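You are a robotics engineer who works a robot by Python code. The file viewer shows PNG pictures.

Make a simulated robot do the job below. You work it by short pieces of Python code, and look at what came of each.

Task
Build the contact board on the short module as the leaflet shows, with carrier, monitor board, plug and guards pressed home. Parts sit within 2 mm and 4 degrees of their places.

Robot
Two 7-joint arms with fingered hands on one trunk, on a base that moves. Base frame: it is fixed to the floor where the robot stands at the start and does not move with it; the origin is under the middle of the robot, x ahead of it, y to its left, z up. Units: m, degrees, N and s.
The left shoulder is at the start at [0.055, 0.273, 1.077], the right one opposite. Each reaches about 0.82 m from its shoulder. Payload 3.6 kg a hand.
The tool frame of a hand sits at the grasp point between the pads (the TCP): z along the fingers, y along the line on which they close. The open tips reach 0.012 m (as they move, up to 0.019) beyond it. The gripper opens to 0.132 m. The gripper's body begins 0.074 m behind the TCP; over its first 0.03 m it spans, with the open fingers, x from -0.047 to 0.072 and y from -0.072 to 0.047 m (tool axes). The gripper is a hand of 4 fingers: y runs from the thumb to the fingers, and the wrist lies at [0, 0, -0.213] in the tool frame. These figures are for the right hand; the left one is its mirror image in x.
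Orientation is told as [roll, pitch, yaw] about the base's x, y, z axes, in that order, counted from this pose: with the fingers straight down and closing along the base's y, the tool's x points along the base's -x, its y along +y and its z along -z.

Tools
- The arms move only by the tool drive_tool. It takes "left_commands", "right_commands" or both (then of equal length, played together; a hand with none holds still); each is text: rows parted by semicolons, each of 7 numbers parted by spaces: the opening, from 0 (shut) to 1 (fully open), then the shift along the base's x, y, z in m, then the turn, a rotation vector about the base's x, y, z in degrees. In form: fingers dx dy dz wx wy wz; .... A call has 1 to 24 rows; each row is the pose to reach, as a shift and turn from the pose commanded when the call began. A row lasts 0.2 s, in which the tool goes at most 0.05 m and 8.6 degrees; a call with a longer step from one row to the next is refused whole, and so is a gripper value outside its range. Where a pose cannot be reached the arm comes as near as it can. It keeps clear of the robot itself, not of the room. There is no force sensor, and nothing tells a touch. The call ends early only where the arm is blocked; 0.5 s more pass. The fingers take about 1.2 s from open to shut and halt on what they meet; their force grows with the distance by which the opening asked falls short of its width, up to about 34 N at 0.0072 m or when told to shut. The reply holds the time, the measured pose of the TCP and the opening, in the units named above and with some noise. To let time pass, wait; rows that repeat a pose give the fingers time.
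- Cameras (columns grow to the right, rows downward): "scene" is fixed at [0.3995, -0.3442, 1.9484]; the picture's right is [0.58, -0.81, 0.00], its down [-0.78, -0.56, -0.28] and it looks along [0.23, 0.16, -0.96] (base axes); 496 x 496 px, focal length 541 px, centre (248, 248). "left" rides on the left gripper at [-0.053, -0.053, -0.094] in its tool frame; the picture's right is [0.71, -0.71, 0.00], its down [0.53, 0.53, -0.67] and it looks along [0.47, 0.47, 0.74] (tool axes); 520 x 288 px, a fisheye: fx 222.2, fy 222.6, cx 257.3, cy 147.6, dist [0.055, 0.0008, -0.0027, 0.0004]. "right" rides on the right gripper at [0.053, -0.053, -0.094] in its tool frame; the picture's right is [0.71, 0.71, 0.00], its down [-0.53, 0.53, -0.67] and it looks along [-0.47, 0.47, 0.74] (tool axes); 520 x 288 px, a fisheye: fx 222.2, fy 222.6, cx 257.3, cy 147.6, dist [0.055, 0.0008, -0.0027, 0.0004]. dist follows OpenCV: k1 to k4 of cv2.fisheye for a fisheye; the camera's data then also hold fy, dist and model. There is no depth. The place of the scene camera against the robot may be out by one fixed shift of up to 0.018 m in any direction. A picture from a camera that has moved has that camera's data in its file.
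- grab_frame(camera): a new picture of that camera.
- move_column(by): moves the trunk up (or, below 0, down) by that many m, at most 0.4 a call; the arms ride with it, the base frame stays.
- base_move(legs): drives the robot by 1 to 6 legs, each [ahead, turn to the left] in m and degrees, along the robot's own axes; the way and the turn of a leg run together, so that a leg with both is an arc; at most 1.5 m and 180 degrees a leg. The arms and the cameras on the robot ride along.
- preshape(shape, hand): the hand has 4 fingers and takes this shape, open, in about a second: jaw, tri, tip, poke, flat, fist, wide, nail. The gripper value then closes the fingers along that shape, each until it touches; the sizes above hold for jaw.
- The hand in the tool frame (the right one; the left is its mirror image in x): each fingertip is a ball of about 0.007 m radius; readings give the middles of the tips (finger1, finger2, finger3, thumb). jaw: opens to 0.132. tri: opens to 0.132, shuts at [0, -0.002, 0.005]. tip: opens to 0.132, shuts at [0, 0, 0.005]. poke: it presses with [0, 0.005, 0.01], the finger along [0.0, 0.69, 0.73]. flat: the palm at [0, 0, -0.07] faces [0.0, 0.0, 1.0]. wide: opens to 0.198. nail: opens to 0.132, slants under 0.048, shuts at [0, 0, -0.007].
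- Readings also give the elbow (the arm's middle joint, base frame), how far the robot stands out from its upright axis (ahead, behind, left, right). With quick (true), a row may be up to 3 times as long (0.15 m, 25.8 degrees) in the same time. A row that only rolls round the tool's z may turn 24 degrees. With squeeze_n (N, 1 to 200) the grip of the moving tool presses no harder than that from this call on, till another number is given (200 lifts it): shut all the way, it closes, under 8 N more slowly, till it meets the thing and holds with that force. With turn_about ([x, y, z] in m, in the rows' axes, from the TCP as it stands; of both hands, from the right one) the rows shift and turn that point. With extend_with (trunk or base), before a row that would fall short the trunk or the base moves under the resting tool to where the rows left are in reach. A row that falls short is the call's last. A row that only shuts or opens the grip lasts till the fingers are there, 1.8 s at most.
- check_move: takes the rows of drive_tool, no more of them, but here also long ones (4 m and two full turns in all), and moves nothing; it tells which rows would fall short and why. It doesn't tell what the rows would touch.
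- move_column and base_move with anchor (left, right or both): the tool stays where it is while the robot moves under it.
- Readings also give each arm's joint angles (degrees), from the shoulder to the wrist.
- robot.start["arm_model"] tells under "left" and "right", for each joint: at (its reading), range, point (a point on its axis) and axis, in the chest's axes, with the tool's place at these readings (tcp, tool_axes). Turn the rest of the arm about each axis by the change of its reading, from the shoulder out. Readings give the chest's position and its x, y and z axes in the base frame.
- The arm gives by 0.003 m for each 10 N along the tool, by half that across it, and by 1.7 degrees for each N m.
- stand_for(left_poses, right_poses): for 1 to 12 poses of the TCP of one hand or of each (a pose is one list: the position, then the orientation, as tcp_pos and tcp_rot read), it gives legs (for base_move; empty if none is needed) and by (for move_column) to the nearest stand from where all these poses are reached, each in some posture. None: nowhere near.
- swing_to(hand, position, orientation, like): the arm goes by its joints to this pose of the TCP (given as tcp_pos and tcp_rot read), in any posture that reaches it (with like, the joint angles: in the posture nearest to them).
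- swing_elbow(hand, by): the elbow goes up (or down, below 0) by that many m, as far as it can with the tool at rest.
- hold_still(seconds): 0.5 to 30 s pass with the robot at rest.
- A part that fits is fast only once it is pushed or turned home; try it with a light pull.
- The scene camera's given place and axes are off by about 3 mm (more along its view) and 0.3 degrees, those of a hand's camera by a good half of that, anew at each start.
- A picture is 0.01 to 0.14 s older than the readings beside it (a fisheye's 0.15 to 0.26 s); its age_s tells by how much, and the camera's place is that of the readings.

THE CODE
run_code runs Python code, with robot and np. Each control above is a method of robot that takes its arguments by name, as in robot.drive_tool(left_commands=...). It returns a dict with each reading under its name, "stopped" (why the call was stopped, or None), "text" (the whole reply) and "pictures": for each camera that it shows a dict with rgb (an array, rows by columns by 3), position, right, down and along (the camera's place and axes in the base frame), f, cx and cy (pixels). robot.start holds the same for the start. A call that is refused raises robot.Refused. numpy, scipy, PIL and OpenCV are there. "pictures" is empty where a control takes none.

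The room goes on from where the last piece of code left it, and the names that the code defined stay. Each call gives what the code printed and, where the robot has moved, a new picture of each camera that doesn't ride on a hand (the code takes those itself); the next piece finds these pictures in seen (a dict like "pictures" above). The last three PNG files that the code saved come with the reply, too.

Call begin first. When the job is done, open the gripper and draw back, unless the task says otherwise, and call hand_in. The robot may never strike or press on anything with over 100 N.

Request:
begin()

```text
The code runs in /workdir/runs/start0.
time: 0.0
left_tcp_pos: [0.4192, -0.0126, 1.1506]
left_tcp_rot: [0.0, 0.0, 0.1]
left_grip_width: 0.1318
left_shape: jaw
left_fingertips: [[-0.0728, -0.0001, 0.0054], [0.0013, 0.0727, 0.0046], [0.0725, -0.0002, 0.0046], [0.0008, -0.0733, 0.005]]
left_joint angles: [126.0, 25.2, -65.4, 62.3, -63.9, 111.7, -17.3]
left_elbow: [0.3165, 0.2319, 1.2451]
right_tcp_pos: [0.3159, -0.3654, 1.2263]
right_tcp_rot: [0.1, 0.0, 0.1]
right_grip_width: 0.1319
right_shape: jaw
right_fingertips: [[0.0723, -0.0003, 0.0053], [0.0, 0.0722, 0.0048], [-0.0724, -0.0005, 0.0043], [-0.0004, -0.0729, 0.0052]]
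right_joint angles: [5.2, 146.7, 26.7, 83.0, -31.4, 110.7, 110.6]
right_elbow: [0.0665, -0.4425, 1.3128]
trunk travel left (down, up): [-0.325, 0.351]
robot x, y, heading: [0.0017, 0.0014, -0.1]
stands out: [0.5, 0.259, 0.34, 0.518]
chest position: [0.0171, 0.0001, 1.0482]
chest axes: [[0.9969, 0.0, -0.0786], [0.0, 1.0, 0.0], [0.0786, 0.0, 0.9969]]
at 0 s; pictures: scene
```

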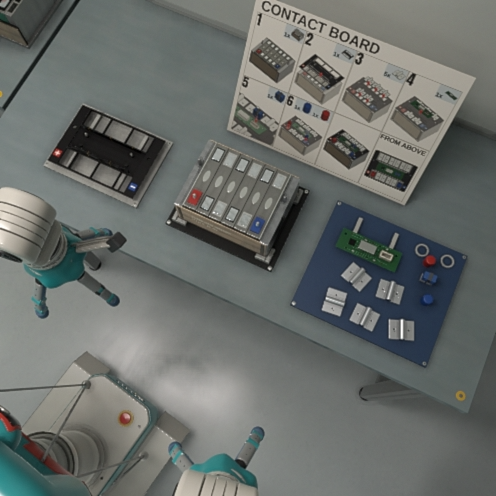

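```python
from PIL import Image
import cv2, json
s=robot.start
print(s.keys())
p=s['pictures']['scene']
print({k:v for k,v in p.items() if k!='rgb'})
print(s['arm_model'])
im=Image.fromarray(p['rgb'])
im.resize((1488,1488),Image.LANCZOS).save('a.png')
im.crop((220,0,490,215)).resize((1350,1075),Image.LANCZOS).save('b.png')
```

```text
dict_keys(['stopped', 'text', 'time', 'left_tcp_pos', 'left_tcp_rot', 'left_grip_width', 'left_shape', 'left_fingertips', 'left_joint angles', 'left_elbow', 'right_tcp_pos', 'right_tcp_rot', 'right_grip_width', 'right_shape', 'right_fingertips', 'right_joint angles', 'right_elbow', 'trunk travel left (down, up)', 'robot x, y, heading', 'stands out', 'chest position', 'chest axes', 'pictures', 'arm_model'])
{'position': array([ 0.3995, -0.3442,  1.9484]), 'right': array([ 0.5796, -0.8149,  0.    ]), 'down': array([-0.7819, -0.5561, -0.2818]), 'along': array([ 0.2296,  0.1633, -0.9595]), 'f': 541.4, 'cx': 248.0, 'cy': 248.0, 'age_s': 0.11}
{'left': {'at': [126.03, 25.21, -65.42, 62.25, -63.93, 111.7, -17.32], 'range': [[-66.0, 170.0], [-23.0, 147.0], [-147.0, 147.0], [2.0, 144.0], [-164.0, 164.0], [-115.0, 115.0], [-172.0, 172.0]], 'point': [[0.0191, 0.2146, 0.0014], [0.0353, 0.2732, 0.032], [0.1102, 0.2696, 0.088], [0.2809, 0.2325, 0.2223], [0.3262, 0.1631, 0.272], [0.3745, -0.0106, 0.3485], [0.3789, -0.0106, 0.2937]], 'axis': [[0.0002, -0.9554, -0.2955], [-0.5888, -0.239, 0.7722], [-0.8003, 0.0388, -0.5983], [0.5824, -0.1863, -0.7912], [-0.2468, 0.8869, -0.3905], [0.9517, 0.2978, 0.075], [-0.0786, 0.0001, 0.9969]], 'slides': [False, False, False, False, False, False, False], 'tcp': [0.3913, -0.0106, 0.1363], 'tool_axes': [[-0.9969, -0.0001, -0.0786], [-0.0001, 1.0, -0.0001], [0.0786, -0.0001, -0.9969]]}, 'right': {'at': [5.15, 146.72, 26.73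, 82.98, -31.38, 110.75, 110.61], 'range': [[-66.0, 170.0], [-23.0, 147.0], [-147.0, 147.0], [2.0, 144.0], [-164.0, 164.0], [-115.0, 115.0], [-172.0, 172.0]], 'point': [[0.0191, -0.2145, 0.0015], [0.0209, -0.2825, 0.0015], [0.0155, -0.334, 0.0796], [0.0279, -0.4423, 0.271], [0.101, -0.4293, 0.3329], [0.2664, -0.3648, 0.4156], [0.2707, -0.3648, 0.3607]], 'axis': [[-0.0002, -0.9553, 0.2956], [-0.9959, -0.0265, -0.0866], [-0.0578, -0.5494, 0.8336], [-0.5101, 0.734, 0.4484], [0.8447, 0.3291, 0.4221], [-0.351, 0.936, -0.0274], [0.0787, 0.0003, -0.9969]], 'slides': [False, False, False, False, False, False, False], 'tcp': [0.2832, -0.3648, 0.2033], 'tool_axes': [[-0.9969, -0.0001, -0.0787], [-0.0002, 1.0, 0.0003], [0.0787, 0.0003, -0.9969]]}}
at 0 s; pictures: a.png, b.png
```

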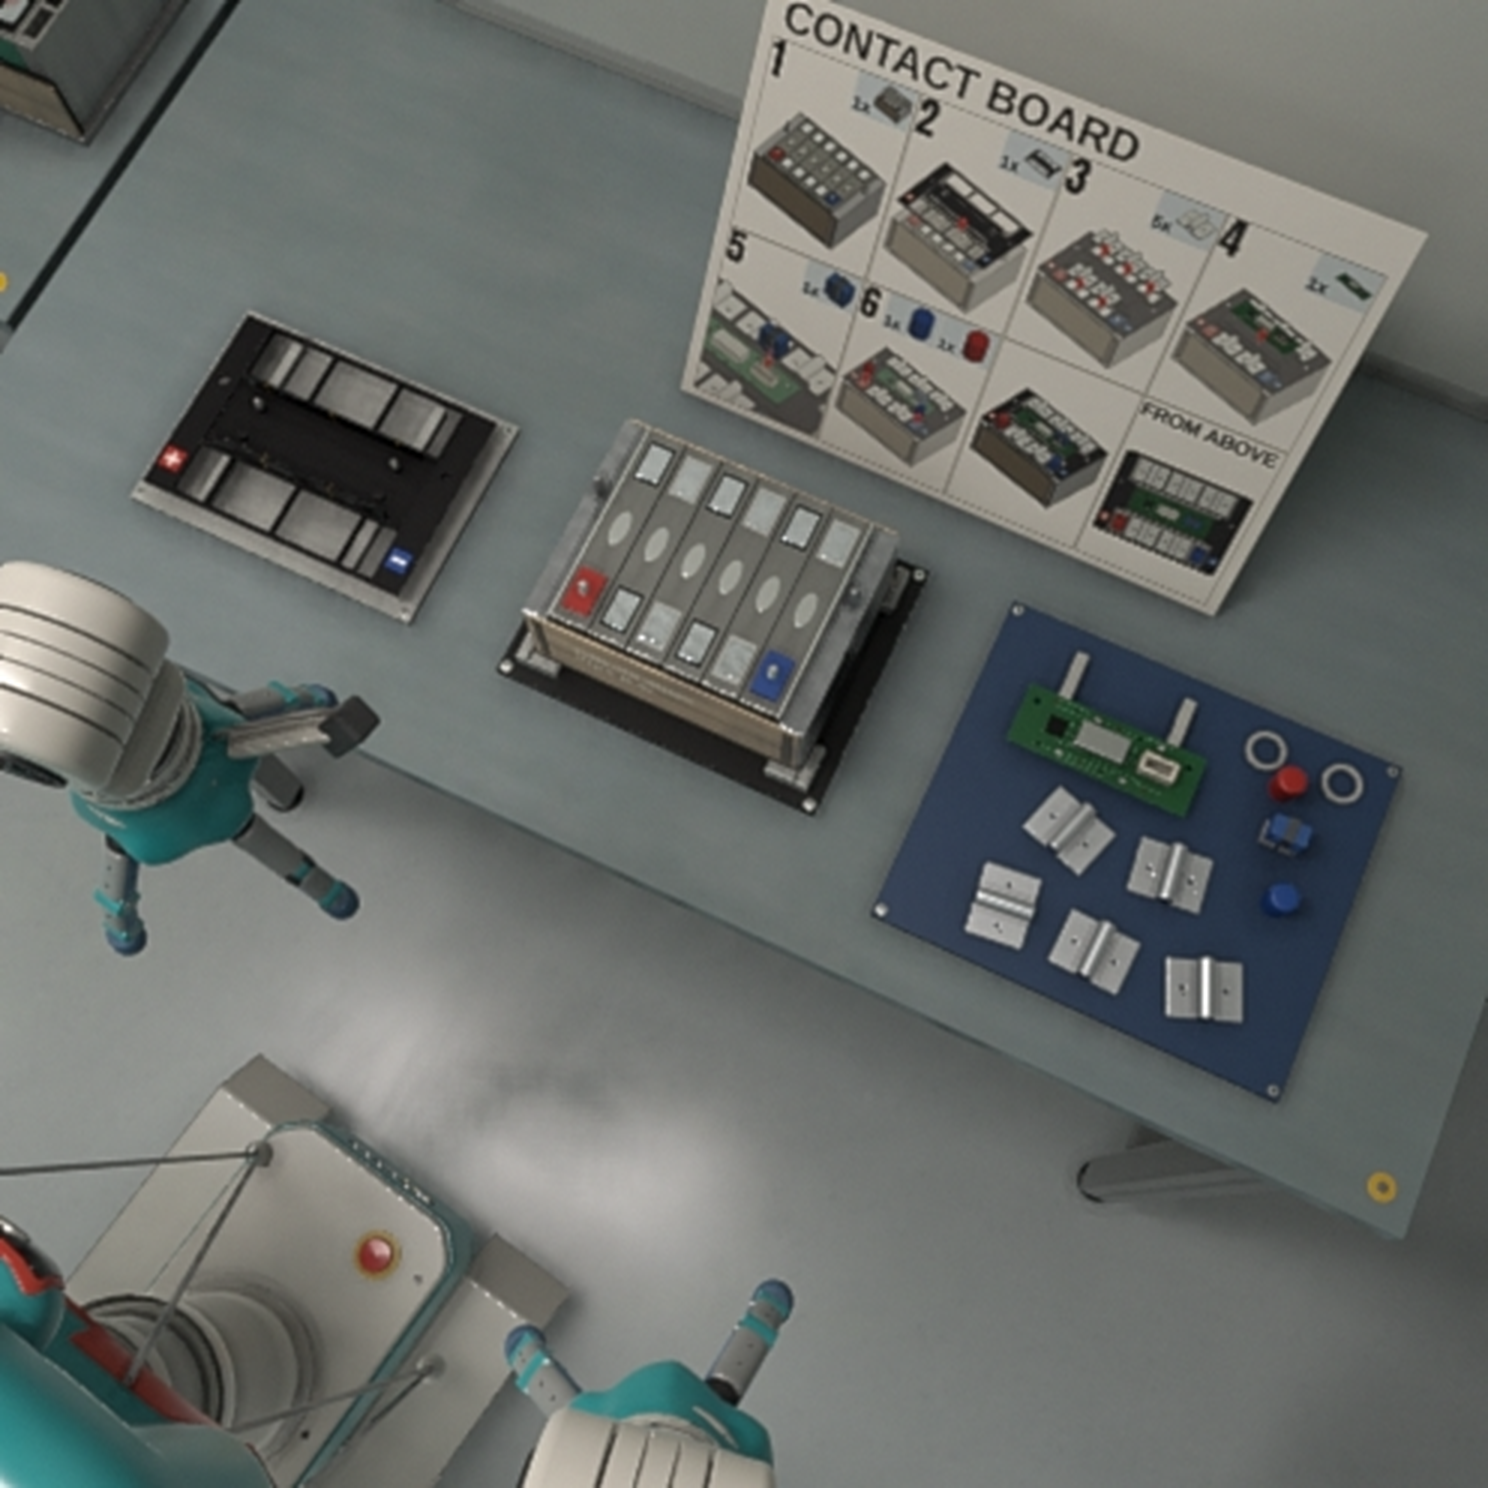

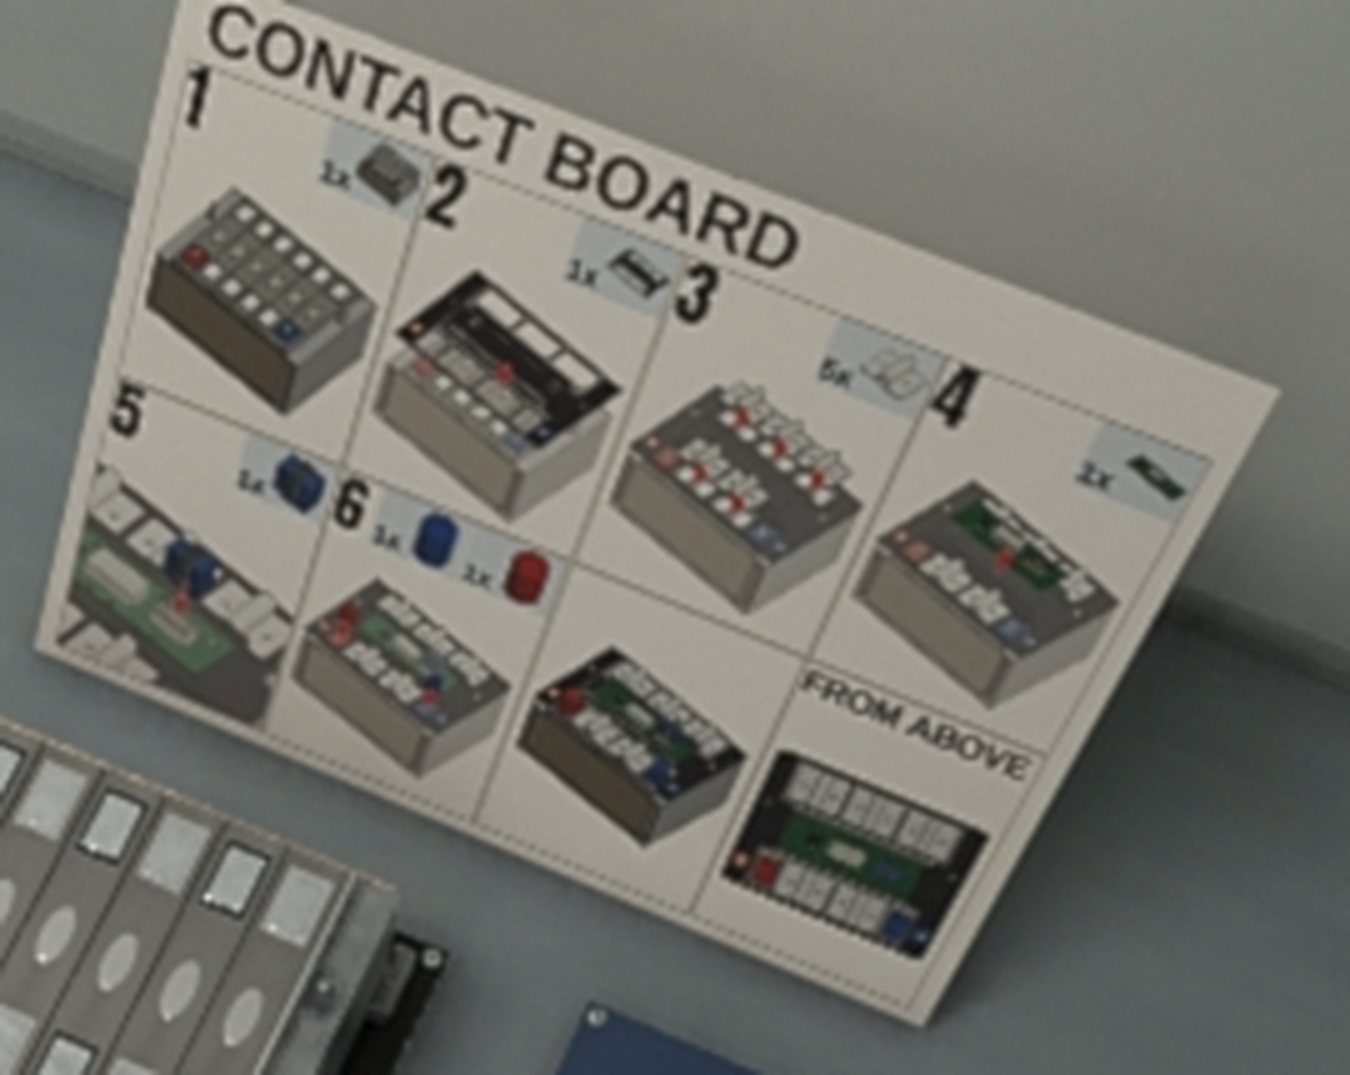

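```python
from scipy.spatial.transform import Rotation as Rot
import time
np.set_printoptions(precision=4,suppress=True,linewidth=160)
def grab(cam):
    r=robot.grab_frame(camera=cam)
    return r
r=grab('left'); print(r.keys()); print(r['text']); pl=r['pictures']['left']
print({k:v for k,v in pl.items() if k!='rgb'})
r=grab('right'); pr=r['pictures']['right']
print({k:v for k,v in pr.items() if k!='rgb'})
Image.fromarray(pl['rgb']).resize((1560,864),Image.LANCZOS).save('a.png')
Image.fromarray(pr['rgb']).resize((1560,864),Image.LANCZOS).save('b.png')
```

```text
dict_keys(['stopped', 'text', 'taken', 'pictures'])
taken
{'position': array([ 0.4731, -0.0635,  1.2444]), 'right': array([-0.707 , -0.7072,  0.001 ]), 'down': array([-0.5247,  0.5255,  0.6698]), 'along': array([-0.4741,  0.4731, -0.7426]), 'f': 222.2, 'cx': 257.3, 'cy': 147.6, 'fy': 222.6, 'dist': array([ 0.055 ,  0.0008, -0.0027,  0.0004]), 'model': 'fisheye', 'age_s': 0.202}
{'position': array([ 0.2631, -0.419 ,  1.3193]), 'right': array([-0.7065,  0.7077,  0.0001]), 'down': array([0.5266, 0.5254, 0.6683]), 'along': array([ 0.4729,  0.4722, -0.7438]), 'f': 222.2, 'cx': 257.3, 'cy': 147.6, 'fy': 222.6, 'dist': array([ 0.055 ,  0.0008, -0.0027,  0.0004]), 'model': 'fisheye', 'age_s': 0.19}
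at 0 s; pictures: a.png, b.png
```

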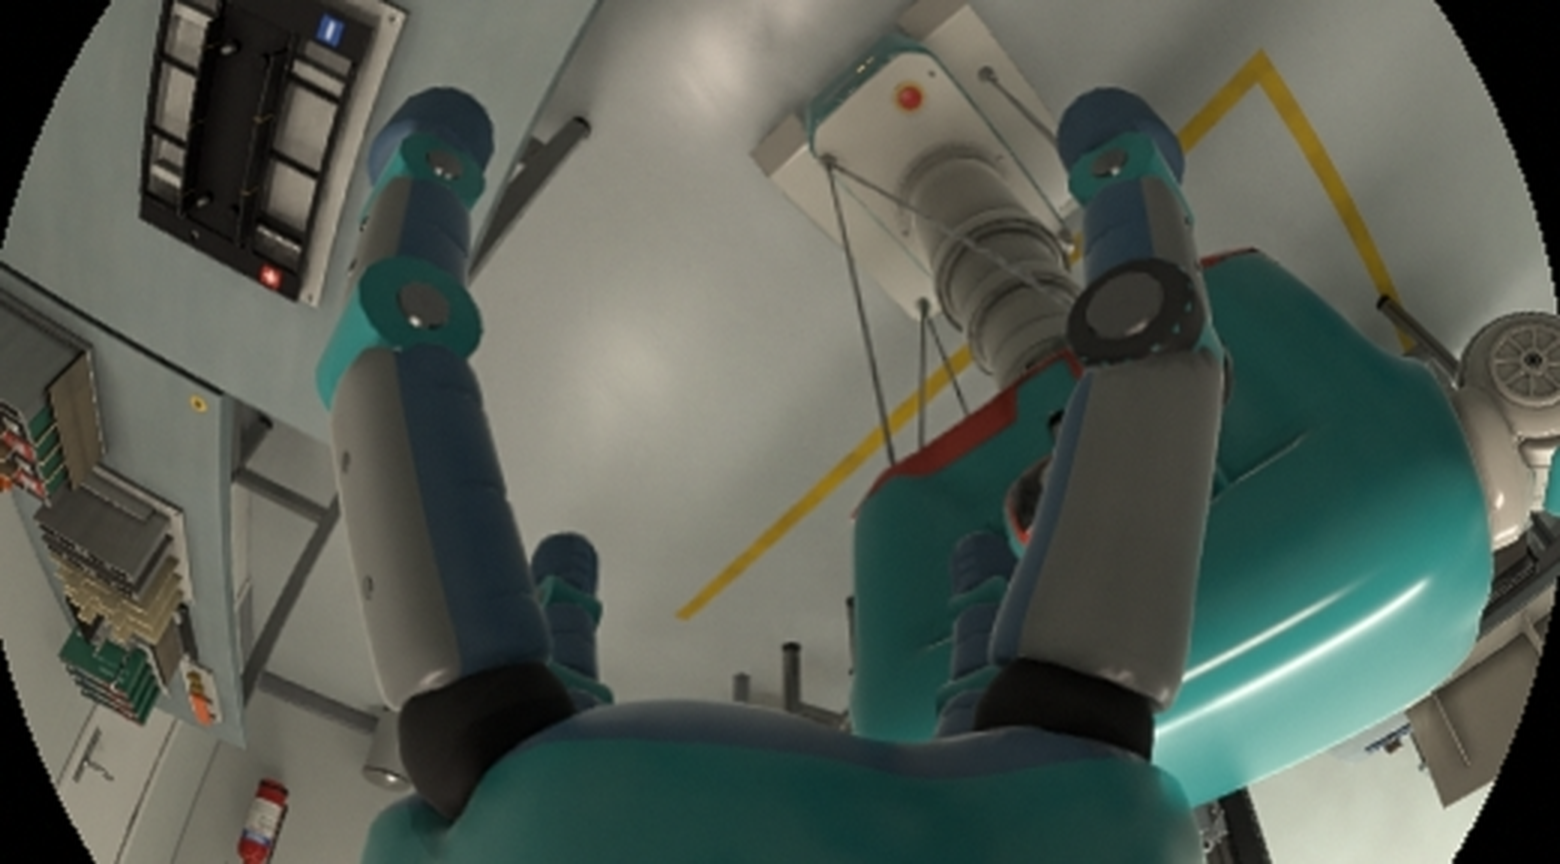

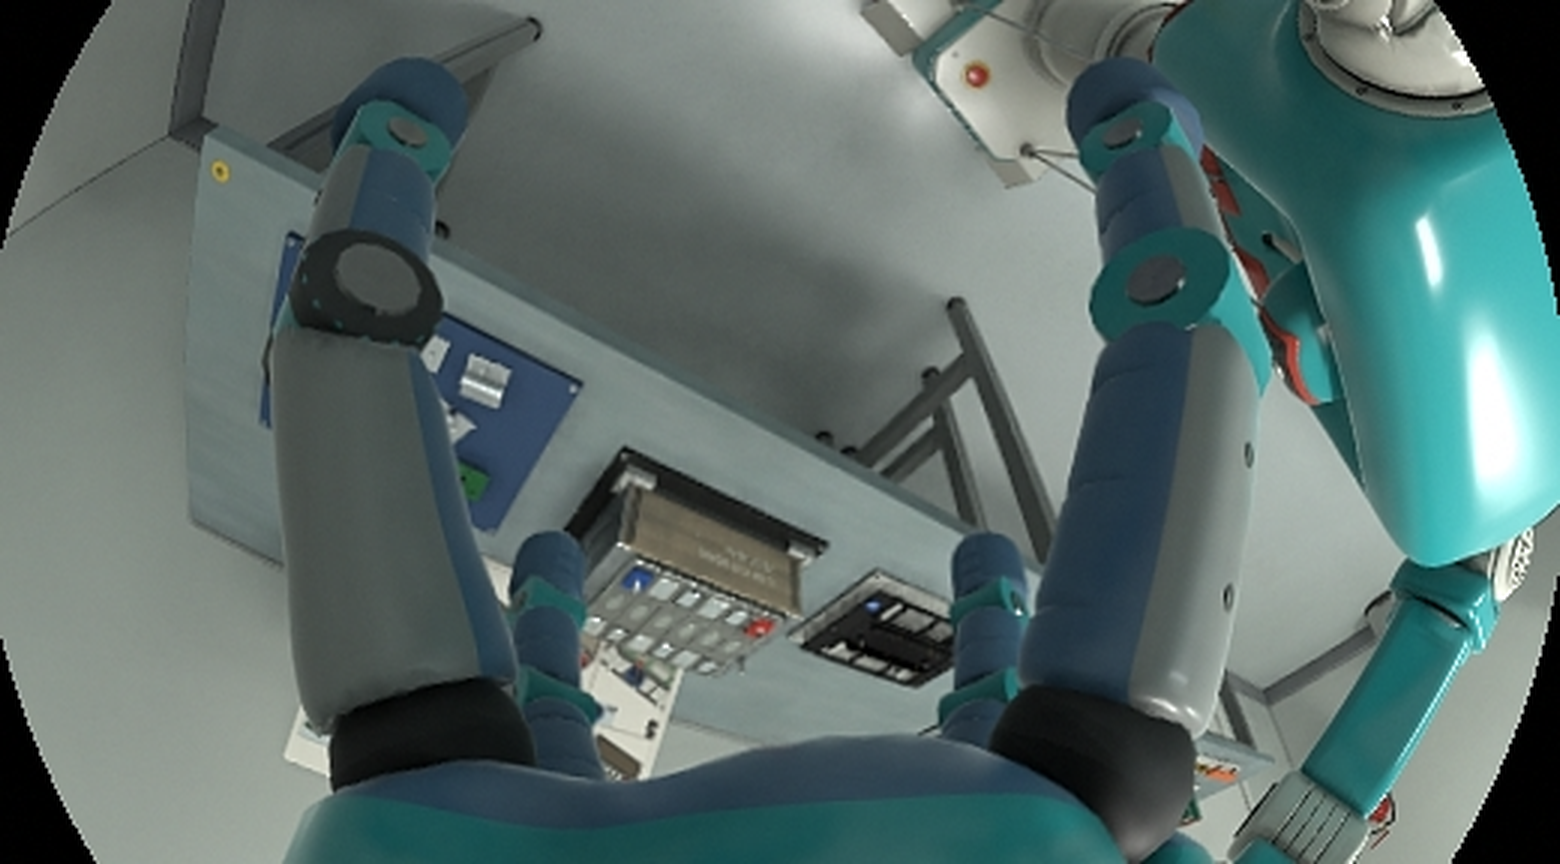

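```python
def ray(p,u,v):
    x=(u-p['cx'])/p['f']; y=(v-p['cy'])/p.get('fy',p['f'])
    if p.get('model')=='fisheye':
        td=np.hypot(x,y); k=p['dist']; t=td
        for _ in range(15):
            t=t-(t*(1+k[0]*t**2+k[1]*t**4+k[2]*t**6+k[3]*t**8)-td)/(1+3*k[0]*t**2+5*k[1]*t**4+7*k[2]*t**6+9*k[3]*t**8)
        s=np.sin(t)/max(td,1e-9); d=np.array([x*s,y*s,np.cos(t)])
    else: d=np.array([x,y,1.0])
    w=d[0]*p['right']+d[1]*p['down']+d[2]*p['along']
    return w/np.linalg.norm(w)
def proj(p,P):
    P=np.asarray(P,float); d=P-p['position']
    x=d@p['right']; y=d@p['down']; z=d@p['along']
    if p.get('model')=='fisheye':
        r=np.hypot(x,y); t=np.arctan2(r,z); k=p['dist']
        td=t*(1+k[0]*t**2+k[1]*t**4+k[2]*t**6+k[3]*t**8); s=td/np.maximum(r,1e-12)
        return np.stack([p['cx']+p['f']*x*s,p['cy']+p['fy']*y*s],-1)
    return np.stack([p['cx']+p['f']*x/z,p['cy']+p['f']*y/z],-1)
def onz(p,u,v,z):
    d=ray(p,u,v); return p['position']+d*(z-p['position'][2])/d[2]
def tri(obs):
    A=np.zeros((3,3)); b=np.zeros(3)
    for p,u,v in obs:
        d=ray(p,u,v); M=np.eye(3)-np.outer(d,d); A+=M; b+=M@p['position']
    X=np.linalg.solve(A,b)
    return X,[np.round(proj(p,X)-[u,v],1) for p,u,v in obs]
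ps=robot.start['pictures']['scene']
def c3(u,v,k=3): return ((u+.5)/k-.5,(v+.5)/k-.5)
print('yellow',tri([(ps,*c3(1381,1187)),(pr,*c3(220,171))]))
print('mat corner',tri([(ps,*c3(881,910)),(pr,*c3(573,387))]))
print('blue term',tri([(ps,*c3(772,675)),(pr,*c3(637,580))]))
print('red term',tri([(ps,*c3(583,590)),(pr,*c3(760,628))]))
print('carrier -',tri([(ps,*c3(398,561)),(pr,*c3(874,606)),(pl,*c3(330,29))]))
print('carrier +',tri([(ps,*c3(173,458)),(pl,*c3(270,276))]))
```

```text
yellow (array([ 0.6537, -0.6611,  0.8711]), [array([-0.9, -1.1]), array([-0.7, -0.7])])
mat corner (array([ 0.6146, -0.3039,  0.8811]), [array([0.7, 0.2]), array([0.6, 0.2])])
blue term (array([ 0.6821, -0.1671,  0.9717]), [array([1.2, 0.1]), array([0.9, 0.2])])
red term (array([ 0.6603, -0.0348,  0.9701]), [array([ 1.9, -0.1]), array([1.3, 0.1])])
carrier - (array([0.6256, 0.1118, 0.8932]), [array([ 1.3, -1.9]), array([1.4, 0.4]), array([ 2.4, -1.5])])
carrier + (array([0.5909, 0.2842, 0.9035]), [array([ 1.7, -0.8]), array([1.1, 1.5])])
at 0 s; pictures: none, as the robot has not moved
```

```python
from PIL import ImageDraw
def ortho(p,c,z,half,px=900,yaw=0,grid=None,gain=1.0,gamma=1.0):
    # picture up = direction yaw (base x for yaw 0), picture left = yaw+90
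    if np.isscalar(half): half=(half,half)
    hx,hy=half; sc=px/(2*hy); H=int(round(2*hx*sc)); W=px
    a=np.radians(yaw); ex=np.array([np.cos(a),np.sin(a),0]); ey=np.array([-np.sin(a),np.cos(a),0])
    jj,ii=np.meshgrid(np.arange(W),np.arange(H))
    P=np.array([c[0],c[1],z])+((H/2-ii-.5)/sc)[...,None]*ex+((W/2-jj-.5)/sc)[...,None]*ey
    uv=proj(p,P).astype(np.float32)
    img=cv2.remap(p['rgb'],uv[...,0],uv[...,1],cv2.INTER_CUBIC)
    img=(np.clip((img/255.*gain),0,1)**gamma*255).astype(np.uint8)
    im=Image.fromarray(img)
    if grid:
        d=ImageDraw.Draw(im,'RGBA')
        for k in range(-int(hx/grid+1e-6),int(hx/grid+1e-6)+1):
            y=H/2-k*grid*sc; d.line([0,y,W,y],fill=(255,255,0,110 if k==0 else 50)); d.text((2,y-10),'%g'%round(k*grid*1000,1),fill=(255,255,0,255))
        for k in range(-int(hy/grid+1e-6),int(hy/grid+1e-6)+1):
            x=W/2-k*grid*sc; d.line([x,0,x,H],fill=(255,255,0,110 if k==0 else 50)); d.text((x+2,2),'%g'%round(k*grid*1000,1),fill=(255,255,0,255))
    return im
ortho(ps,(0.7,-0.15),0.878,(0.4,0.6),1500,grid=0.05).save('a.png')
for n,(u,v) in dict(t1=(360,757),t2=(1405,1235),l1=(682,388),l2=(1215,613)).items(): print(n,onz(ps,*c3(u,v),0.878))
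```

```text
t1 [0.4957 0.048  0.878 ]
t2 [ 0.6344 -0.6881  0.878 ]
l1 [0.8515 0.034  0.878 ]
l2 [ 0.9262 -0.3754  0.878 ]
at 0 s; pictures: a.png
```

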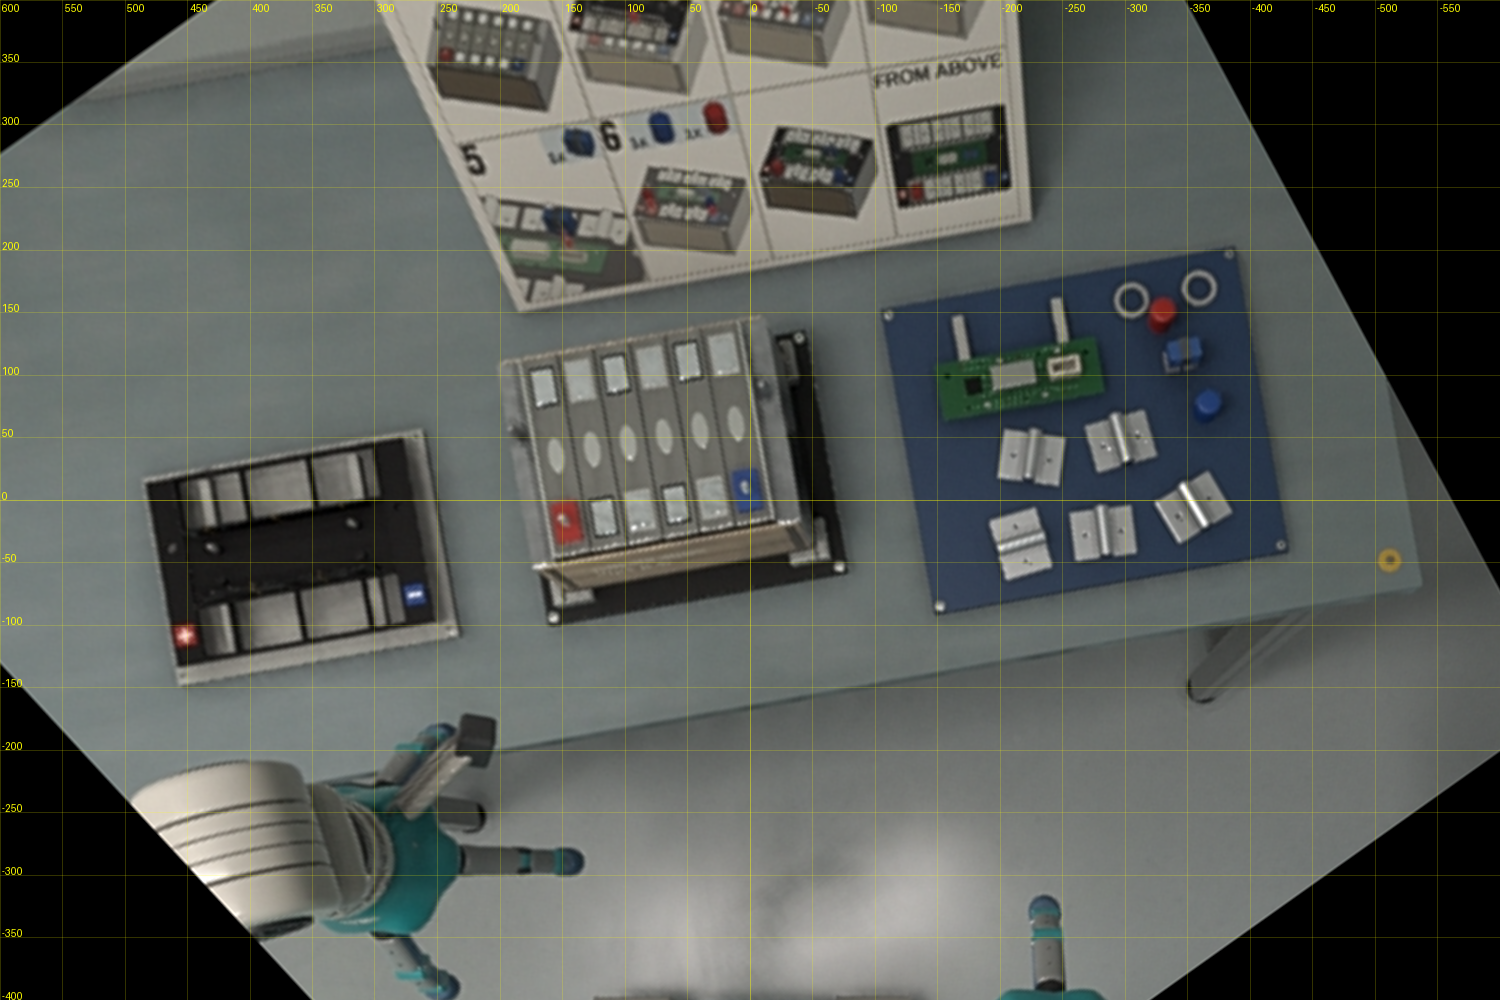

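```python
print('right leg foot',onz(ps,*c3(1090,1185),0.0), onz(pr,*c3(533,28),0.0))
print('left leg foot',onz(pl,*c3(583,128),0.0), onz(pr,*c3(955,303),0.0))
print('base corners',tri([(ps,*c3(260,1055)),(pl,*c3(752,153))]),tri([(ps,*c3(570,1300)),(pr,*c3(862,12))]))
r=robot.stand_for(left_poses=[[0.66,0.21,0.9,0,0,10],[0.725,-0.09,1.05,0,0,10],[0.725,-0.09,0.98,0,0,10]],
   right_poses=[[0.85,-0.5,0.89,0,0,10],[0.66,-0.38,0.88,0,0,10],[0.78,-0.03,0.98,0,0,10],[0.66,-0.03,1.05,0,0,10]])
print(r['text'])
```

```text
right leg foot [ 0.6645 -0.646   0.    ] [ 0.6773 -0.6437  0.    ]
left leg foot [0.4932 0.4182 0.    ] [0.498 0.408 0.   ]
base corners (array([ 0.2164,  0.2486, -0.0468]), [array([-0.3, -0. ]), array([ 0. , -0.2])]) (array([ 0.2397, -0.2471,  0.2307]), [array([ 1.2, -0.4]), array([ 0.8, -0.1])])
legs: [[0.375, 0.0]]
by: 0.1
at 0 s; pictures: scene
```

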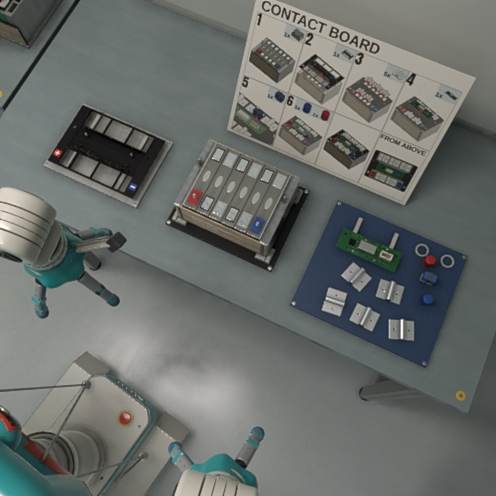

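```python
r=robot.move_column(by=0.13); print(r['text'])
r=robot.base_move(legs=[[0,-31.2],[0.345,0],[0,41.6]]); print(r['text'])
```

```text
time: 2.1
left_tcp_pos: [0.4194, -0.0111, 1.2797]
left_tcp_rot: [0.0, 0.1, 0.1]
left_grip_width: 0.1318
left_shape: jaw
left_fingertips: [[-0.0728, -0.0001, 0.0054], [0.0013, 0.0727, 0.0046], [0.0725, -0.0002, 0.0046], [0.0008, -0.0733, 0.005]]
left_joint angles: [121.2, 22.4, -62.5, 58.5, -67.8, 113.6, -19.5]
left_elbow: [0.3061, 0.2257, 1.3689]
right_tcp_pos: [0.3171, -0.3653, 1.3558]
right_tcp_rot: [0.1, 0.1, 0.1]
right_grip_width: 0.1319
right_shape: jaw
right_fingertips: [[0.0723, -0.0003, 0.0053], [0.0, 0.0722, 0.0048], [-0.0724, -0.0005, 0.0043], [-0.0004, -0.0729, 0.0052]]
right_joint angles: [-3.7, 146.6, 31.9, 80.5, -32.8, 110.8, 110.6]
right_elbow: [0.0639, -0.4417, 1.444]
trunk travel left (down, up): [-0.455, 0.221]
robot x, y, heading: [0.0017, 0.0014, -0.1]
stands out: [0.5, 0.259, 0.342, 0.517]
chest position: [0.0055, 0.0002, 1.1773]
chest axes: [[0.9998, 0.0, -0.0206], [0.0, 1.0, 0.0], [0.0206, 0.0, 0.9998]]
time: 8.5
left_tcp_pos: [0.7115, -0.1374, 1.2802]
left_tcp_rot: [0.0, 0.1, 9.9]
left_grip_width: 0.1318
left_shape: jaw
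left_fingertips: [[-0.0728, -0.0001, 0.0054], [0.0013, 0.0727, 0.0046], [0.0725, -0.0002, 0.0046], [0.0008, -0.0733, 0.005]]
left_joint angles: [121.2, 22.6, -62.4, 58.7, -67.7, 113.6, -19.5]
left_elbow: [0.5593, 0.0755, 1.3715]
right_tcp_pos: [0.6721, -0.5035, 1.3558]
right_tcp_rot: [0.0, 0.1, 9.8]
right_grip_width: 0.1319
right_shape: jaw
right_fingertips: [[0.0723, -0.0003, 0.0053], [0.0, 0.0722, 0.0048], [-0.0724, -0.0005, 0.0043], [-0.0004, -0.0729, 0.0052]]
right_joint angles: [-3.6, 146.8, 31.8, 80.5, -32.7, 110.7, 110.6]
right_elbow: [0.4383, -0.6222, 1.4454]
trunk travel left (down, up): [-0.455, 0.221]
robot x, y, heading: [0.2952, -0.1975, 10.0]
stands out: [0.5, 0.259, 0.342, 0.516]
chest position: [0.3029, -0.1976, 1.1773]
chest axes: [[0.985, 0.1713, -0.0205], [-0.1713, 0.9852, 0.0], [0.0202, 0.0035, 0.9998]]
at 8 s; pictures: scene
```

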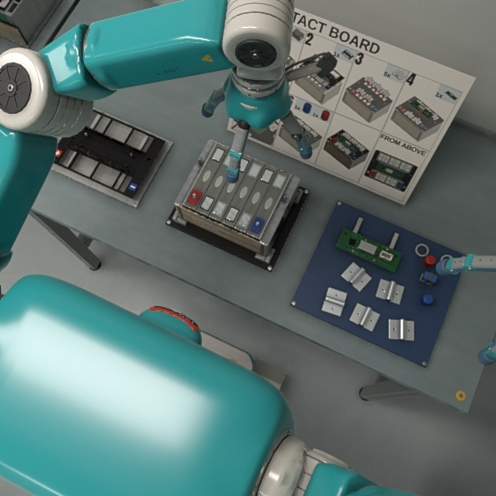

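```python
R0=np.diag([-1.,1,-1])
def RM(rpy): return Rot.from_euler('xyz',rpy,degrees=True).as_matrix()@R0
def RPY(R): return Rot.from_matrix(R@R0).as_euler('xyz',degrees=True)
def Rz(a): return Rot.from_euler('z',a,degrees=True).as_matrix()
def Rv(v): return Rot.from_rotvec(np.radians(v)).as_matrix()
ST={'last':r}
def upd(r):
    if 'left_tcp_pos' in r: ST['last']=r
    if r.get('stopped'): print('STOPPED:',r['stopped'])
    return r
def pose(h):
    r=ST['last']; return np.array(r[h+'_tcp_pos']),RM(r[h+'_tcp_rot'])
GR={'left':1.0,'right':1.0}
def show(h):
    r=ST['last']; print(h,'t',r['time'],'pos',r[h+'_tcp_pos'],'rot',r[h+'_tcp_rot'],'w',r[h+'_grip_width'],'q',r[h+'_joint angles'])
def mkrows(dp,rv,g,step=0.04,astep=7.5,n=None):
    n=n or max(1,int(np.ceil(max(np.linalg.norm(dp)/step,np.linalg.norm(rv)/astep)-1e-9)))
    return [[g,*(np.array(dp)*k/n),*(np.array(rv)*k/n)] for k in range(1,n+1)]
def txt(rows): return '; '.join(' '.join('%.5f'%x for x in r) for r in rows)
def rel(h,dp=(0,0,0),rv=(0,0,0),g=None,step=0.04,astep=7.5,n=None,**kw):
    if g is not None: GR[h]=g
    dp=np.array(dp,float); rv=np.array(rv,float)
    N=n or max(1,int(np.ceil(max(np.linalg.norm(dp)/step,np.linalg.norm(rv)/astep)-1e-9)))
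    parts=int(np.ceil(N/24))
    for i in range(parts):
        r=upd(robot.drive_tool(**{h+'_commands':txt(mkrows(dp/parts,rv/parts,GR[h],n=int(np.ceil(N/parts))))},**kw))
        t=r['text']
        if r.get('stopped'): break
    extra=[l for l in t.split('\n') if not l.startswith(('time','left_','right_','trunk travel','robot x','stands out','chest'))]
    if extra: print('  >>',extra)
    return r
def delta(h,P,R):
    p,Rc=pose(h)
    if R is None: R=Rc
    elif np.ndim(R)==1: R=RM(R)
    return np.array(P)-p,np.degrees(Rot.from_matrix(R@Rc.T).as_rotvec())
def goto(h,P,R=None,g=None,**kw):
    dp,rv=delta(h,P,R); return rel(h,dp,rv,g,**kw)
def chk(h,P,R=None):
    dp,rv=delta(h,P,R)
    r=robot.check_move(**{h+'_commands':txt(mkrows(dp,rv,GR[h],n=6))}); print(r['text'])
def pic(c): return robot.grab_frame(camera=c)['pictures'][c]
def sv(p,name='a.png',k=3,rot=True,gain=1,gamma=1):
    a=p['rgb']
    a=(np.clip(a/255.*gain,0,1)**gamma*255).astype(np.uint8)
    im=Image.fromarray(a); im=im.resize((im.width*k,im.height*k),Image.LANCZOS)
    im.save(name)
TY=10.3
U=Rz(TY)[:,0]; V=Rz(TY)[:,1]; Z=np.array([0,0,1.])
def W(u,v,z): return u*U+v*V+z*Z
def UV(P): P=np.asarray(P); return np.stack([P@U,P@V,P@Z],-1)
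l1=onz(ps,*c3(682,388),0.878); l2=onz(ps,*c3(1215,613),0.878)
d=ray(ps,*c3(1428,235)); e=(l1-l2)/np.linalg.norm(l1-l2)
t=((l2-ps['position'])@e)/(d@e); l3=ps['position']+t*d
print(UV(l1),UV(l2),UV(l3))
chk('right',W(0.72,-0.24,1.12),[0,0,-35])
chk('left',W(0.6,0.12,1.15),[0,0,10])
```

```text
[ 0.8438 -0.1188  0.878 ] [ 0.8442 -0.535   0.878 ] [ 0.9931 -0.5349  1.1326]
right hand would fall short: row 2, 3, 4, 5, 6 (row 2: joint 2 at its end (1 is at the shoulder); short by 0.017 m and 1.0 degrees; the last pose is in reach with the trunk moved by 0.1 m; with extend_with the robot looks for a place from which the rows are in reach)
right fingertips at the last pose, as now bent (base frame): [[0.692, -0.066, 1.116], [0.792, -0.048, 1.116], [0.81, -0.149, 1.116], [0.709, -0.167, 1.116]]
every row is in reach
left fingertips at the last pose, as now bent (base frame): [[0.641, 0.238, 1.147], [0.556, 0.298, 1.147], [0.497, 0.213, 1.147], [0.582, 0.154, 1.147]]
at 8 s; pictures: scene
```

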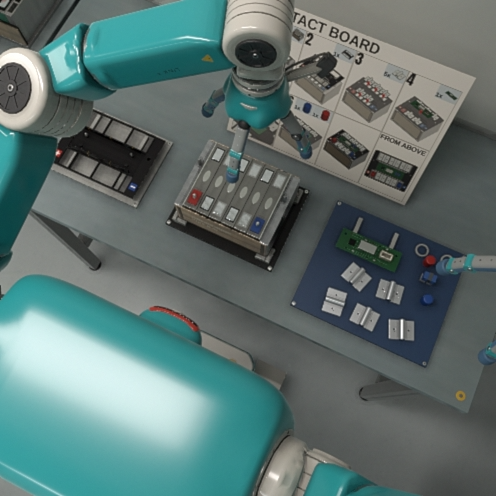

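```python
goto('left',W(0.62,0.12,1.15),[0,0,10]); show('left')
AM=robot.start['arm_model']
from scipy.optimize import least_squares
def fk(h,q):
    m=AM[h]; R=np.eye(3); t=np.zeros(3); pts=[]
    for i in range(7):
        a=np.array(m['axis'][i]); a=a/np.linalg.norm(a); p=np.array(m['point'][i])
        pts.append(R@p+t)
        Ri=Rot.from_rotvec(a*np.radians(q[i]-m['at'][i])).as_matrix()
        t=t+R@(p-Ri@p); R=R@Ri
    C=np.array(ST['last']['chest axes']).T; c=np.array(ST['last']['chest position'])
    return C@(R@np.array(m['tcp'])+t)+c, C@R@np.array(m['tool_axes']).T, [C@x+c for x in pts]
for h in ('left','right'):
    P,R,pts=fk(h,ST['last'][h+'_joint angles']); print(P,RPY(R),pts[3],ST['last'][h+'_tcp_pos'],ST['last'][h+'_elbow'])
def ik(h,P,R,q0,w=0.0005):
    rg=np.array(AM[h]['range']); mid=rg.mean(1); hw=(rg[:,1]-rg[:,0])/2
    def f(q):
        p,Rr,_=fk(h,q)
        return np.r_[(p-P)*10,Rot.from_matrix(Rr@R.T).as_rotvec(),w*20*((q-mid)/hw)**4]
    s=least_squares(f,np.clip(q0,rg[:,0]+1,rg[:,1]-1),bounds=(rg[:,0],rg[:,1]))
    return s.x,np.linalg.norm(s.fun[:6])
rng=np.random.default_rng(0)
for P,yaw in [(W(0.72,-0.24,1.12),-35),(W(0.66,-0.54,0.89),10),(W(0.70,-0.22,0.99),10)]:
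    out=[]
    rg=np.array(AM['right']['range'])
    for i in range(10):
        q,e=ik('right',P,RM([0,0,yaw]),rng.uniform(rg[:,0],rg[:,1]))
        if e<0.01 and not any(np.abs(q-o).max()<5 for o in out): out.append(q); print(np.round(q),UV(fk('right',q)[2][3]))
    print()
```

```text
>> ["left joints allow a turn about the tool's z of: [130.0, -220.0]"]
left t 11.1 pos [0.5881, 0.2303, 1.1482] rot [-0.1, 0.0, 9.9] w 0.1318 q [96.2, 94.2, -71.0, 116.1, -64.9, 98.9, -44.9]
[0.5876 0.2294 1.1505] [-0.0918 -0.0559  9.7903] [0.3416 0.3714 1.306 ] [0.5881, 0.2303, 1.1482] [0.3414, 0.371, 1.3049]
[ 0.6709 -0.5043  1.3566] [ 0.0456 -0.023   9.8851] [ 0.438  -0.6241  1.446 ] [0.6719, -0.5037, 1.3553] [0.4372, -0.6244, 1.4482]
[ 144.   11. -140.   70.   -6.   67.  172.] [ 0.4969 -0.4028  1.4195]
[ 112.   24.  -83.   70.  -66.   90. -156.] [ 0.5886 -0.4976  1.321 ]
[115.  24. -87.  70. 118. -87.  22.] [ 0.5835 -0.4953  1.3327]

[ 69.  69. -79. 115. -97.  74. 151.] [ 0.5006 -0.7675  1.1842]
[ 73.  69. -85. 115.  84. -71. -28.] [ 0.5044 -0.7643  1.1995]

[102.  19. -88.  78. 104. -78. -13.] [ 0.6059 -0.4885  1.2563]
[ 125.   13. -120.   77.  -39.   56.  151.] [ 0.5626 -0.4303  1.3467]
at 11 s; pictures: scene
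```

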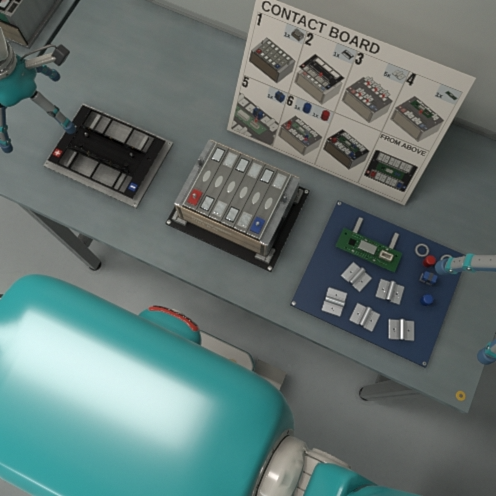

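```python
P=W(0.62,-0.55,1.27); R=RM([0,0,-35])
q,e=ik('right',P,R,[80,69,-85,100,84,-90,10]); print(q,e)
q0=np.array(ST['last']['right_joint angles'])
for a in np.linspace(0,1,9):
    p,Rr,pts=fk('right',q0+(q-q0)*a); print(UV(p),UV(pts[3]),UV(pts[5]))
try:
    r=upd(robot.swing_to(hand='right',position=list(P),orientation=[0,0,-35],like=list(q))); print(r['text'])
except robot.Refused as ex: print(ex)
```

```text
[ 135.7656   79.7637  -99.2834  101.7066  130.1783 -102.7546    3.0709] 7.875454600034735e-05
[ 0.5699 -0.6161  1.3566] [ 0.3193 -0.6924  1.446 ] [ 0.5698 -0.6162  1.5695]
[ 0.6034 -0.5854  1.4131] [ 0.2742 -0.7338  1.4199] [ 0.5193 -0.7016  1.5705]
[ 0.627  -0.6055  1.5183] [ 0.2545 -0.7718  1.3803] [ 0.4943 -0.7703  1.5424]
[ 0.6536 -0.6905  1.5928] [ 0.2623 -0.8014  1.3398] [ 0.5023 -0.8094  1.5015]
[ 0.714  -0.773   1.5787] [ 0.2931 -0.8183  1.3106] [ 0.5371 -0.8109  1.4663]
[ 0.7908 -0.7697  1.4896] [ 0.3368 -0.8198  1.3016] [ 0.5818 -0.7743  1.449 ]
[ 0.8152 -0.6792  1.3786] [ 0.3803 -0.8057  1.3162] [ 0.6172 -0.7084  1.4513]
[ 0.7472 -0.5834  1.2933] [ 0.4106 -0.7778  1.3519] [ 0.6305 -0.6279  1.4658]
[ 0.62 -0.55  1.27] [ 0.4174 -0.7398  1.401 ] [ 0.62   -0.5499  1.483 ]
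it found no way there; nothing moved
at 11 s; pictures: scene
```

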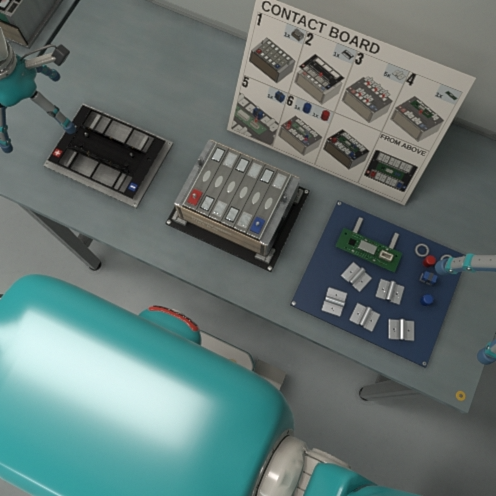

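```python
P=W(0.62,-0.55,1.2); R=RM([0,0,-35])
q,e=ik('right',P,R,[80,69,-85,100,84,-90,10]); print(q,e)
q0=np.array(ST['last']['right_joint angles'])
for a in (0.35,0.68,1.0):
    qa=q0+(q-q0)*a
    p,Rr,pts=fk('right',qa)
    try:
        r=upd(robot.swing_to(hand='right',position=[float(x) for x in p],orientation=[float(x) for x in RPY(Rr)],like=[float(x) for x in qa])); show('right'); print(np.round(qa))
    except robot.Refused as ex: print(a,ex); break
```

```text
[125.6749  83.1856 -95.7026 112.3248 124.5749 -94.9451   6.9518] 4.55101823498047e-05
0.35 it found no way there; nothing moved
at 11 s; pictures: scene
```

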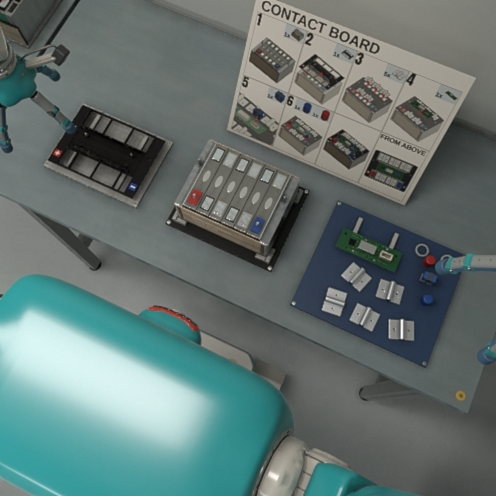

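```python
for P,y in [(W(0.62,-0.55,1.2),10),(W(0.68,-0.55,1.2),10),(W(0.68,-0.45,1.25),10),(W(0.68,-0.55,1.3),40)]:
    dp,rv=delta('right',P,[0,0,y])
    r=robot.check_move(right_commands=txt(mkrows(dp,rv,1,n=6))); print(r['text'].split('\n')[0])
```

```text
every row is in reach
every row is in reach
right hand would fall short: row 4, 5, 6 (row 4: joint 2 at its end (1 is at the shoulder); short by 0.031 m and 0.0 degrees; another posture of the arm reaches the last pose; with extend_with the robot looks for a place from which the rows are in reach)
right hand would fall short: row 5, 6 (row 5: joint 2, 6 at its end (1 is at the shoulder); short by 0.013 m and 3.0 degrees; another posture of the arm reaches the last pose; with extend_with the robot looks for a place from which the rows are in reach)
at 11 s; pictures: scene
```

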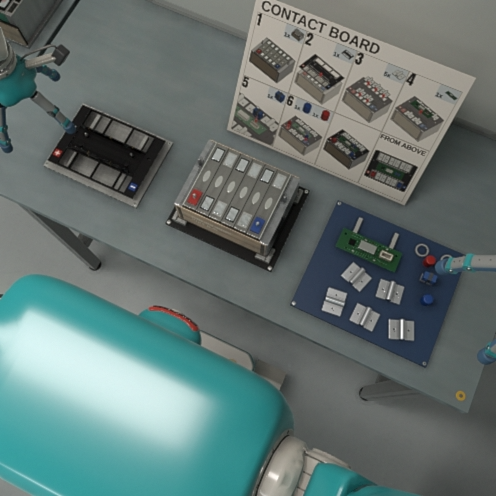

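```python
goto('right',W(0.62,-0.6,1.18),[0,0,10]); show('right')
def swing(h,qa):
    p,Rr,pts=fk(h,qa)
    try:
        r=upd(robot.swing_to(hand=h,position=[float(x) for x in p],orientation=[float(x) for x in RPY(Rr)],like=[float(x) for x in qa])); show(h); print(np.round(qa)); return True
    except robot.Refused as ex: print(ex); return False
P=W(0.64,-0.58,1.18); R=RM([0,0,-35])
q,e=ik('right',P,R,[80,69,-85,100,84,-90,10]); print(q,e)
q0=np.array(ST['last']['right_joint angles'])
for a in np.linspace(0,1,9):
    p,Rr,pts=fk('right',q0+(q-q0)*a); print(UV(p),UV(pts[3]),UV(pts[5]))
```

```text
>> ["right joints allow a turn about the tool's z of: [50.0, -300.0]"]
right t 12.6 pos [0.7173, -0.4805, 1.1796] rot [0.0, 0.1, 9.8] w 0.1319 q [-19.9, 139.4, 35.3, 104.7, -43.6, 83.1, 120.5]
[121.9785  85.2218 -96.9917 109.961  120.8624 -94.0259   1.3298] 4.370150548129561e-05
[ 0.6197 -0.6007  1.1814] [ 0.3606 -0.7282  1.4085] [ 0.6201 -0.6008  1.3944]
[ 0.6562 -0.5577  1.243 ] [ 0.3153 -0.756   1.3955] [ 0.5889 -0.6632  1.4154]
[ 0.6993 -0.5643  1.342 ] [ 0.2888 -0.783   1.3672] [ 0.566  -0.7141  1.4139]
[ 0.7375 -0.6281  1.4165] [ 0.2848 -0.8056  1.3333] [ 0.5607 -0.7453  1.397 ]
[ 0.7769 -0.7     1.4163] [ 0.3023 -0.8201  1.3043] [ 0.574  -0.7512  1.3767]
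[ 0.8109 -0.7194  1.3474] [ 0.335  -0.8239  1.2893] [ 0.5989 -0.7309  1.3635]
[ 0.8078 -0.675   1.2565] [ 0.3732 -0.8159  1.2934] [ 0.6239 -0.6891  1.363 ]
[ 0.7453 -0.6123  1.191 ] [ 0.4059 -0.7967  1.3176] [ 0.6392 -0.6349  1.3742]
[ 0.64 -0.58  1.18] [ 0.4231 -0.7685  1.3578] [ 0.64   -0.5799  1.393 ]
at 13 s; pictures: scene
```

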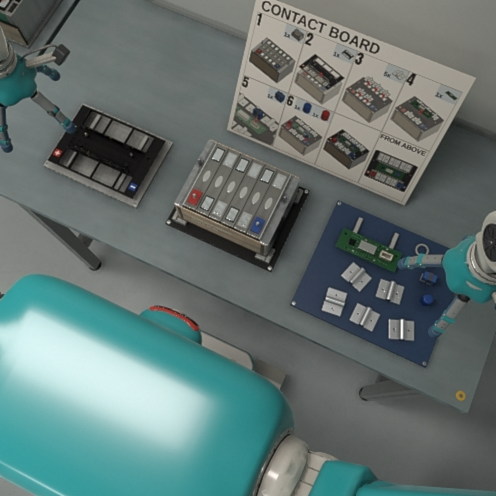

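```python
for a in (0.35,0.68,1.0):
    if not swing('right',q0+(q-q0)*a): break
```

```text
it found no way there; nothing moved
at 13 s; pictures: scene
```

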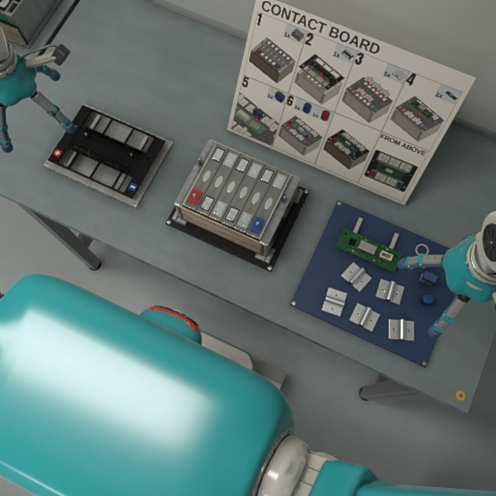

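```python
print('room corner',UV(onz(pr,*c3(205,120),0.0)),UV(onz(pr,*c3(225,5),0.0)))
P=W(0.66,-0.55,1.16); R=RM([0,0,40])
q,e=ik('right',P,R,[100,60,-85,100,-70,80,120]); print(q,e)
for a in np.linspace(0,1,6):
    p,Rr,pts=fk('right',q0+(q-q0)*a); print(UV(p),UV(pts[3]),UV(pts[5]))
swing('right',q)
```

```text
room corner [ 1.0794 -1.4268  0.    ] [ 0.796  -1.4339  0.    ]
[121.127   79.0648 -99.384  108.5067 -59.6211  88.9288 108.7619] 2.8597932389472248e-05
[ 0.6197 -0.6007  1.1814] [ 0.3606 -0.7282  1.4085] [ 0.6201 -0.6008  1.3944]
[ 0.6043 -0.681   1.2013] [ 0.2979 -0.7769  1.3743] [ 0.5754 -0.7029  1.4112]
[ 0.6075 -0.698   1.1762] [ 0.2948 -0.8144  1.3165] [ 0.5712 -0.7544  1.3784]
[ 0.6329 -0.6544  1.1485] [ 0.3458 -0.8251  1.2806] [ 0.612  -0.7316  1.3458]
[ 0.6534 -0.5881  1.1421] [ 0.4135 -0.8016  1.2969] [ 0.6538 -0.6479  1.3465]
[ 0.66 -0.55  1.16] [ 0.45   -0.749   1.3636] [ 0.6599 -0.55    1.373 ]
right t 18.4 pos [0.7474, -0.4231, 1.1597] rot [0.3, -0.2, 39.9] w 0.1319 q [117.7, 79.6, -94.5, 108.3, -60.4, 90.8, 109.5]
[121.  79. -99. 109. -60.  89. 109.]
at 18 s; pictures: scene
```

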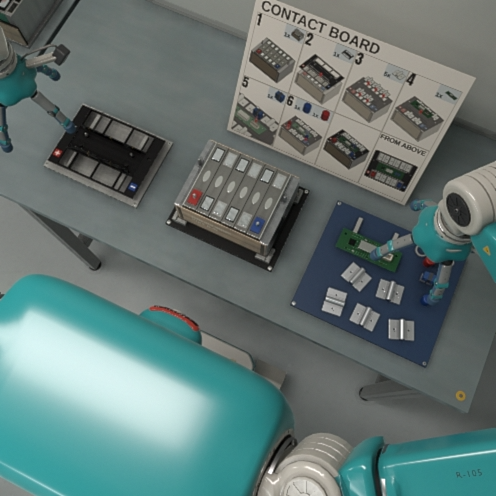

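```python
CAMP={'right':np.array([0.053,-0.053,-0.094]),'left':np.array([-0.053,-0.053,-0.094])}
def viewpose(h,C,az,el):
    # camera at C, looking to azimuth az (base), el degrees below the horizon
    a0=45 if h=='right' else 135
    R=Rz(az-a0)@R0
    side=Rz(az)[:,1]
    R=Rv(side*(el-48.0))@R
    return np.array(C)-R@CAMP[h],R
def clear(P,R,r=0.105,zt=-0.019):
    tips=[P+R@np.array(t) for t in ([r,0,zt],[0,r,zt],[-r,0,zt],[0,-r,zt])]
    T=UV(np.array(tips))
    dl=((0.844+0.585*(T[:,2]-0.878))-T[:,0])*0.863
    return 'leaflet %.3f zmin %.3f'%(dl.min()-0.007,T[:,2].min()-0.007)
upd(robot.preshape(shape='wide',hand='right'))
print(ST['last']['right_fingertips'])
for C,az,el in [(W(0.73,-0.52,1.09),30,33),(W(0.73,-0.32,1.11),30,33),(W(0.77,-0.5,1.15),30,30)]:
    P,R=viewpose('right',C,az,el); print(UV(P),RPY(R),clear(P,R)); 
    dp,rv=delta('right',P,R); print(robot.check_move(right_commands=txt(mkrows(dp,rv,1,n=6)))['text'].split('\n')[0])
```

```text
[[0.104, 0.0002, -0.017], [-0.0002, 0.1041, -0.0176], [-0.1029, 0.0001, -0.0177], [0.0004, -0.1036, -0.0173]]
[ 0.8211 -0.4874  1.0186] [ 10.7286 -10.5453 -15.993 ] leaflet 0.027 zmin 1.011
every row is in reach
[ 0.8211 -0.2874  1.0386] [ 10.7286 -10.5453 -15.993 ] leaflet 0.037 zmin 1.031
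every row is in reach
[ 0.8645 -0.4662  1.0838] [ 12.9393 -12.6214 -16.437 ] leaflet 0.026 zmin 1.072
every row is in reach
at 19 s; pictures: scene
```

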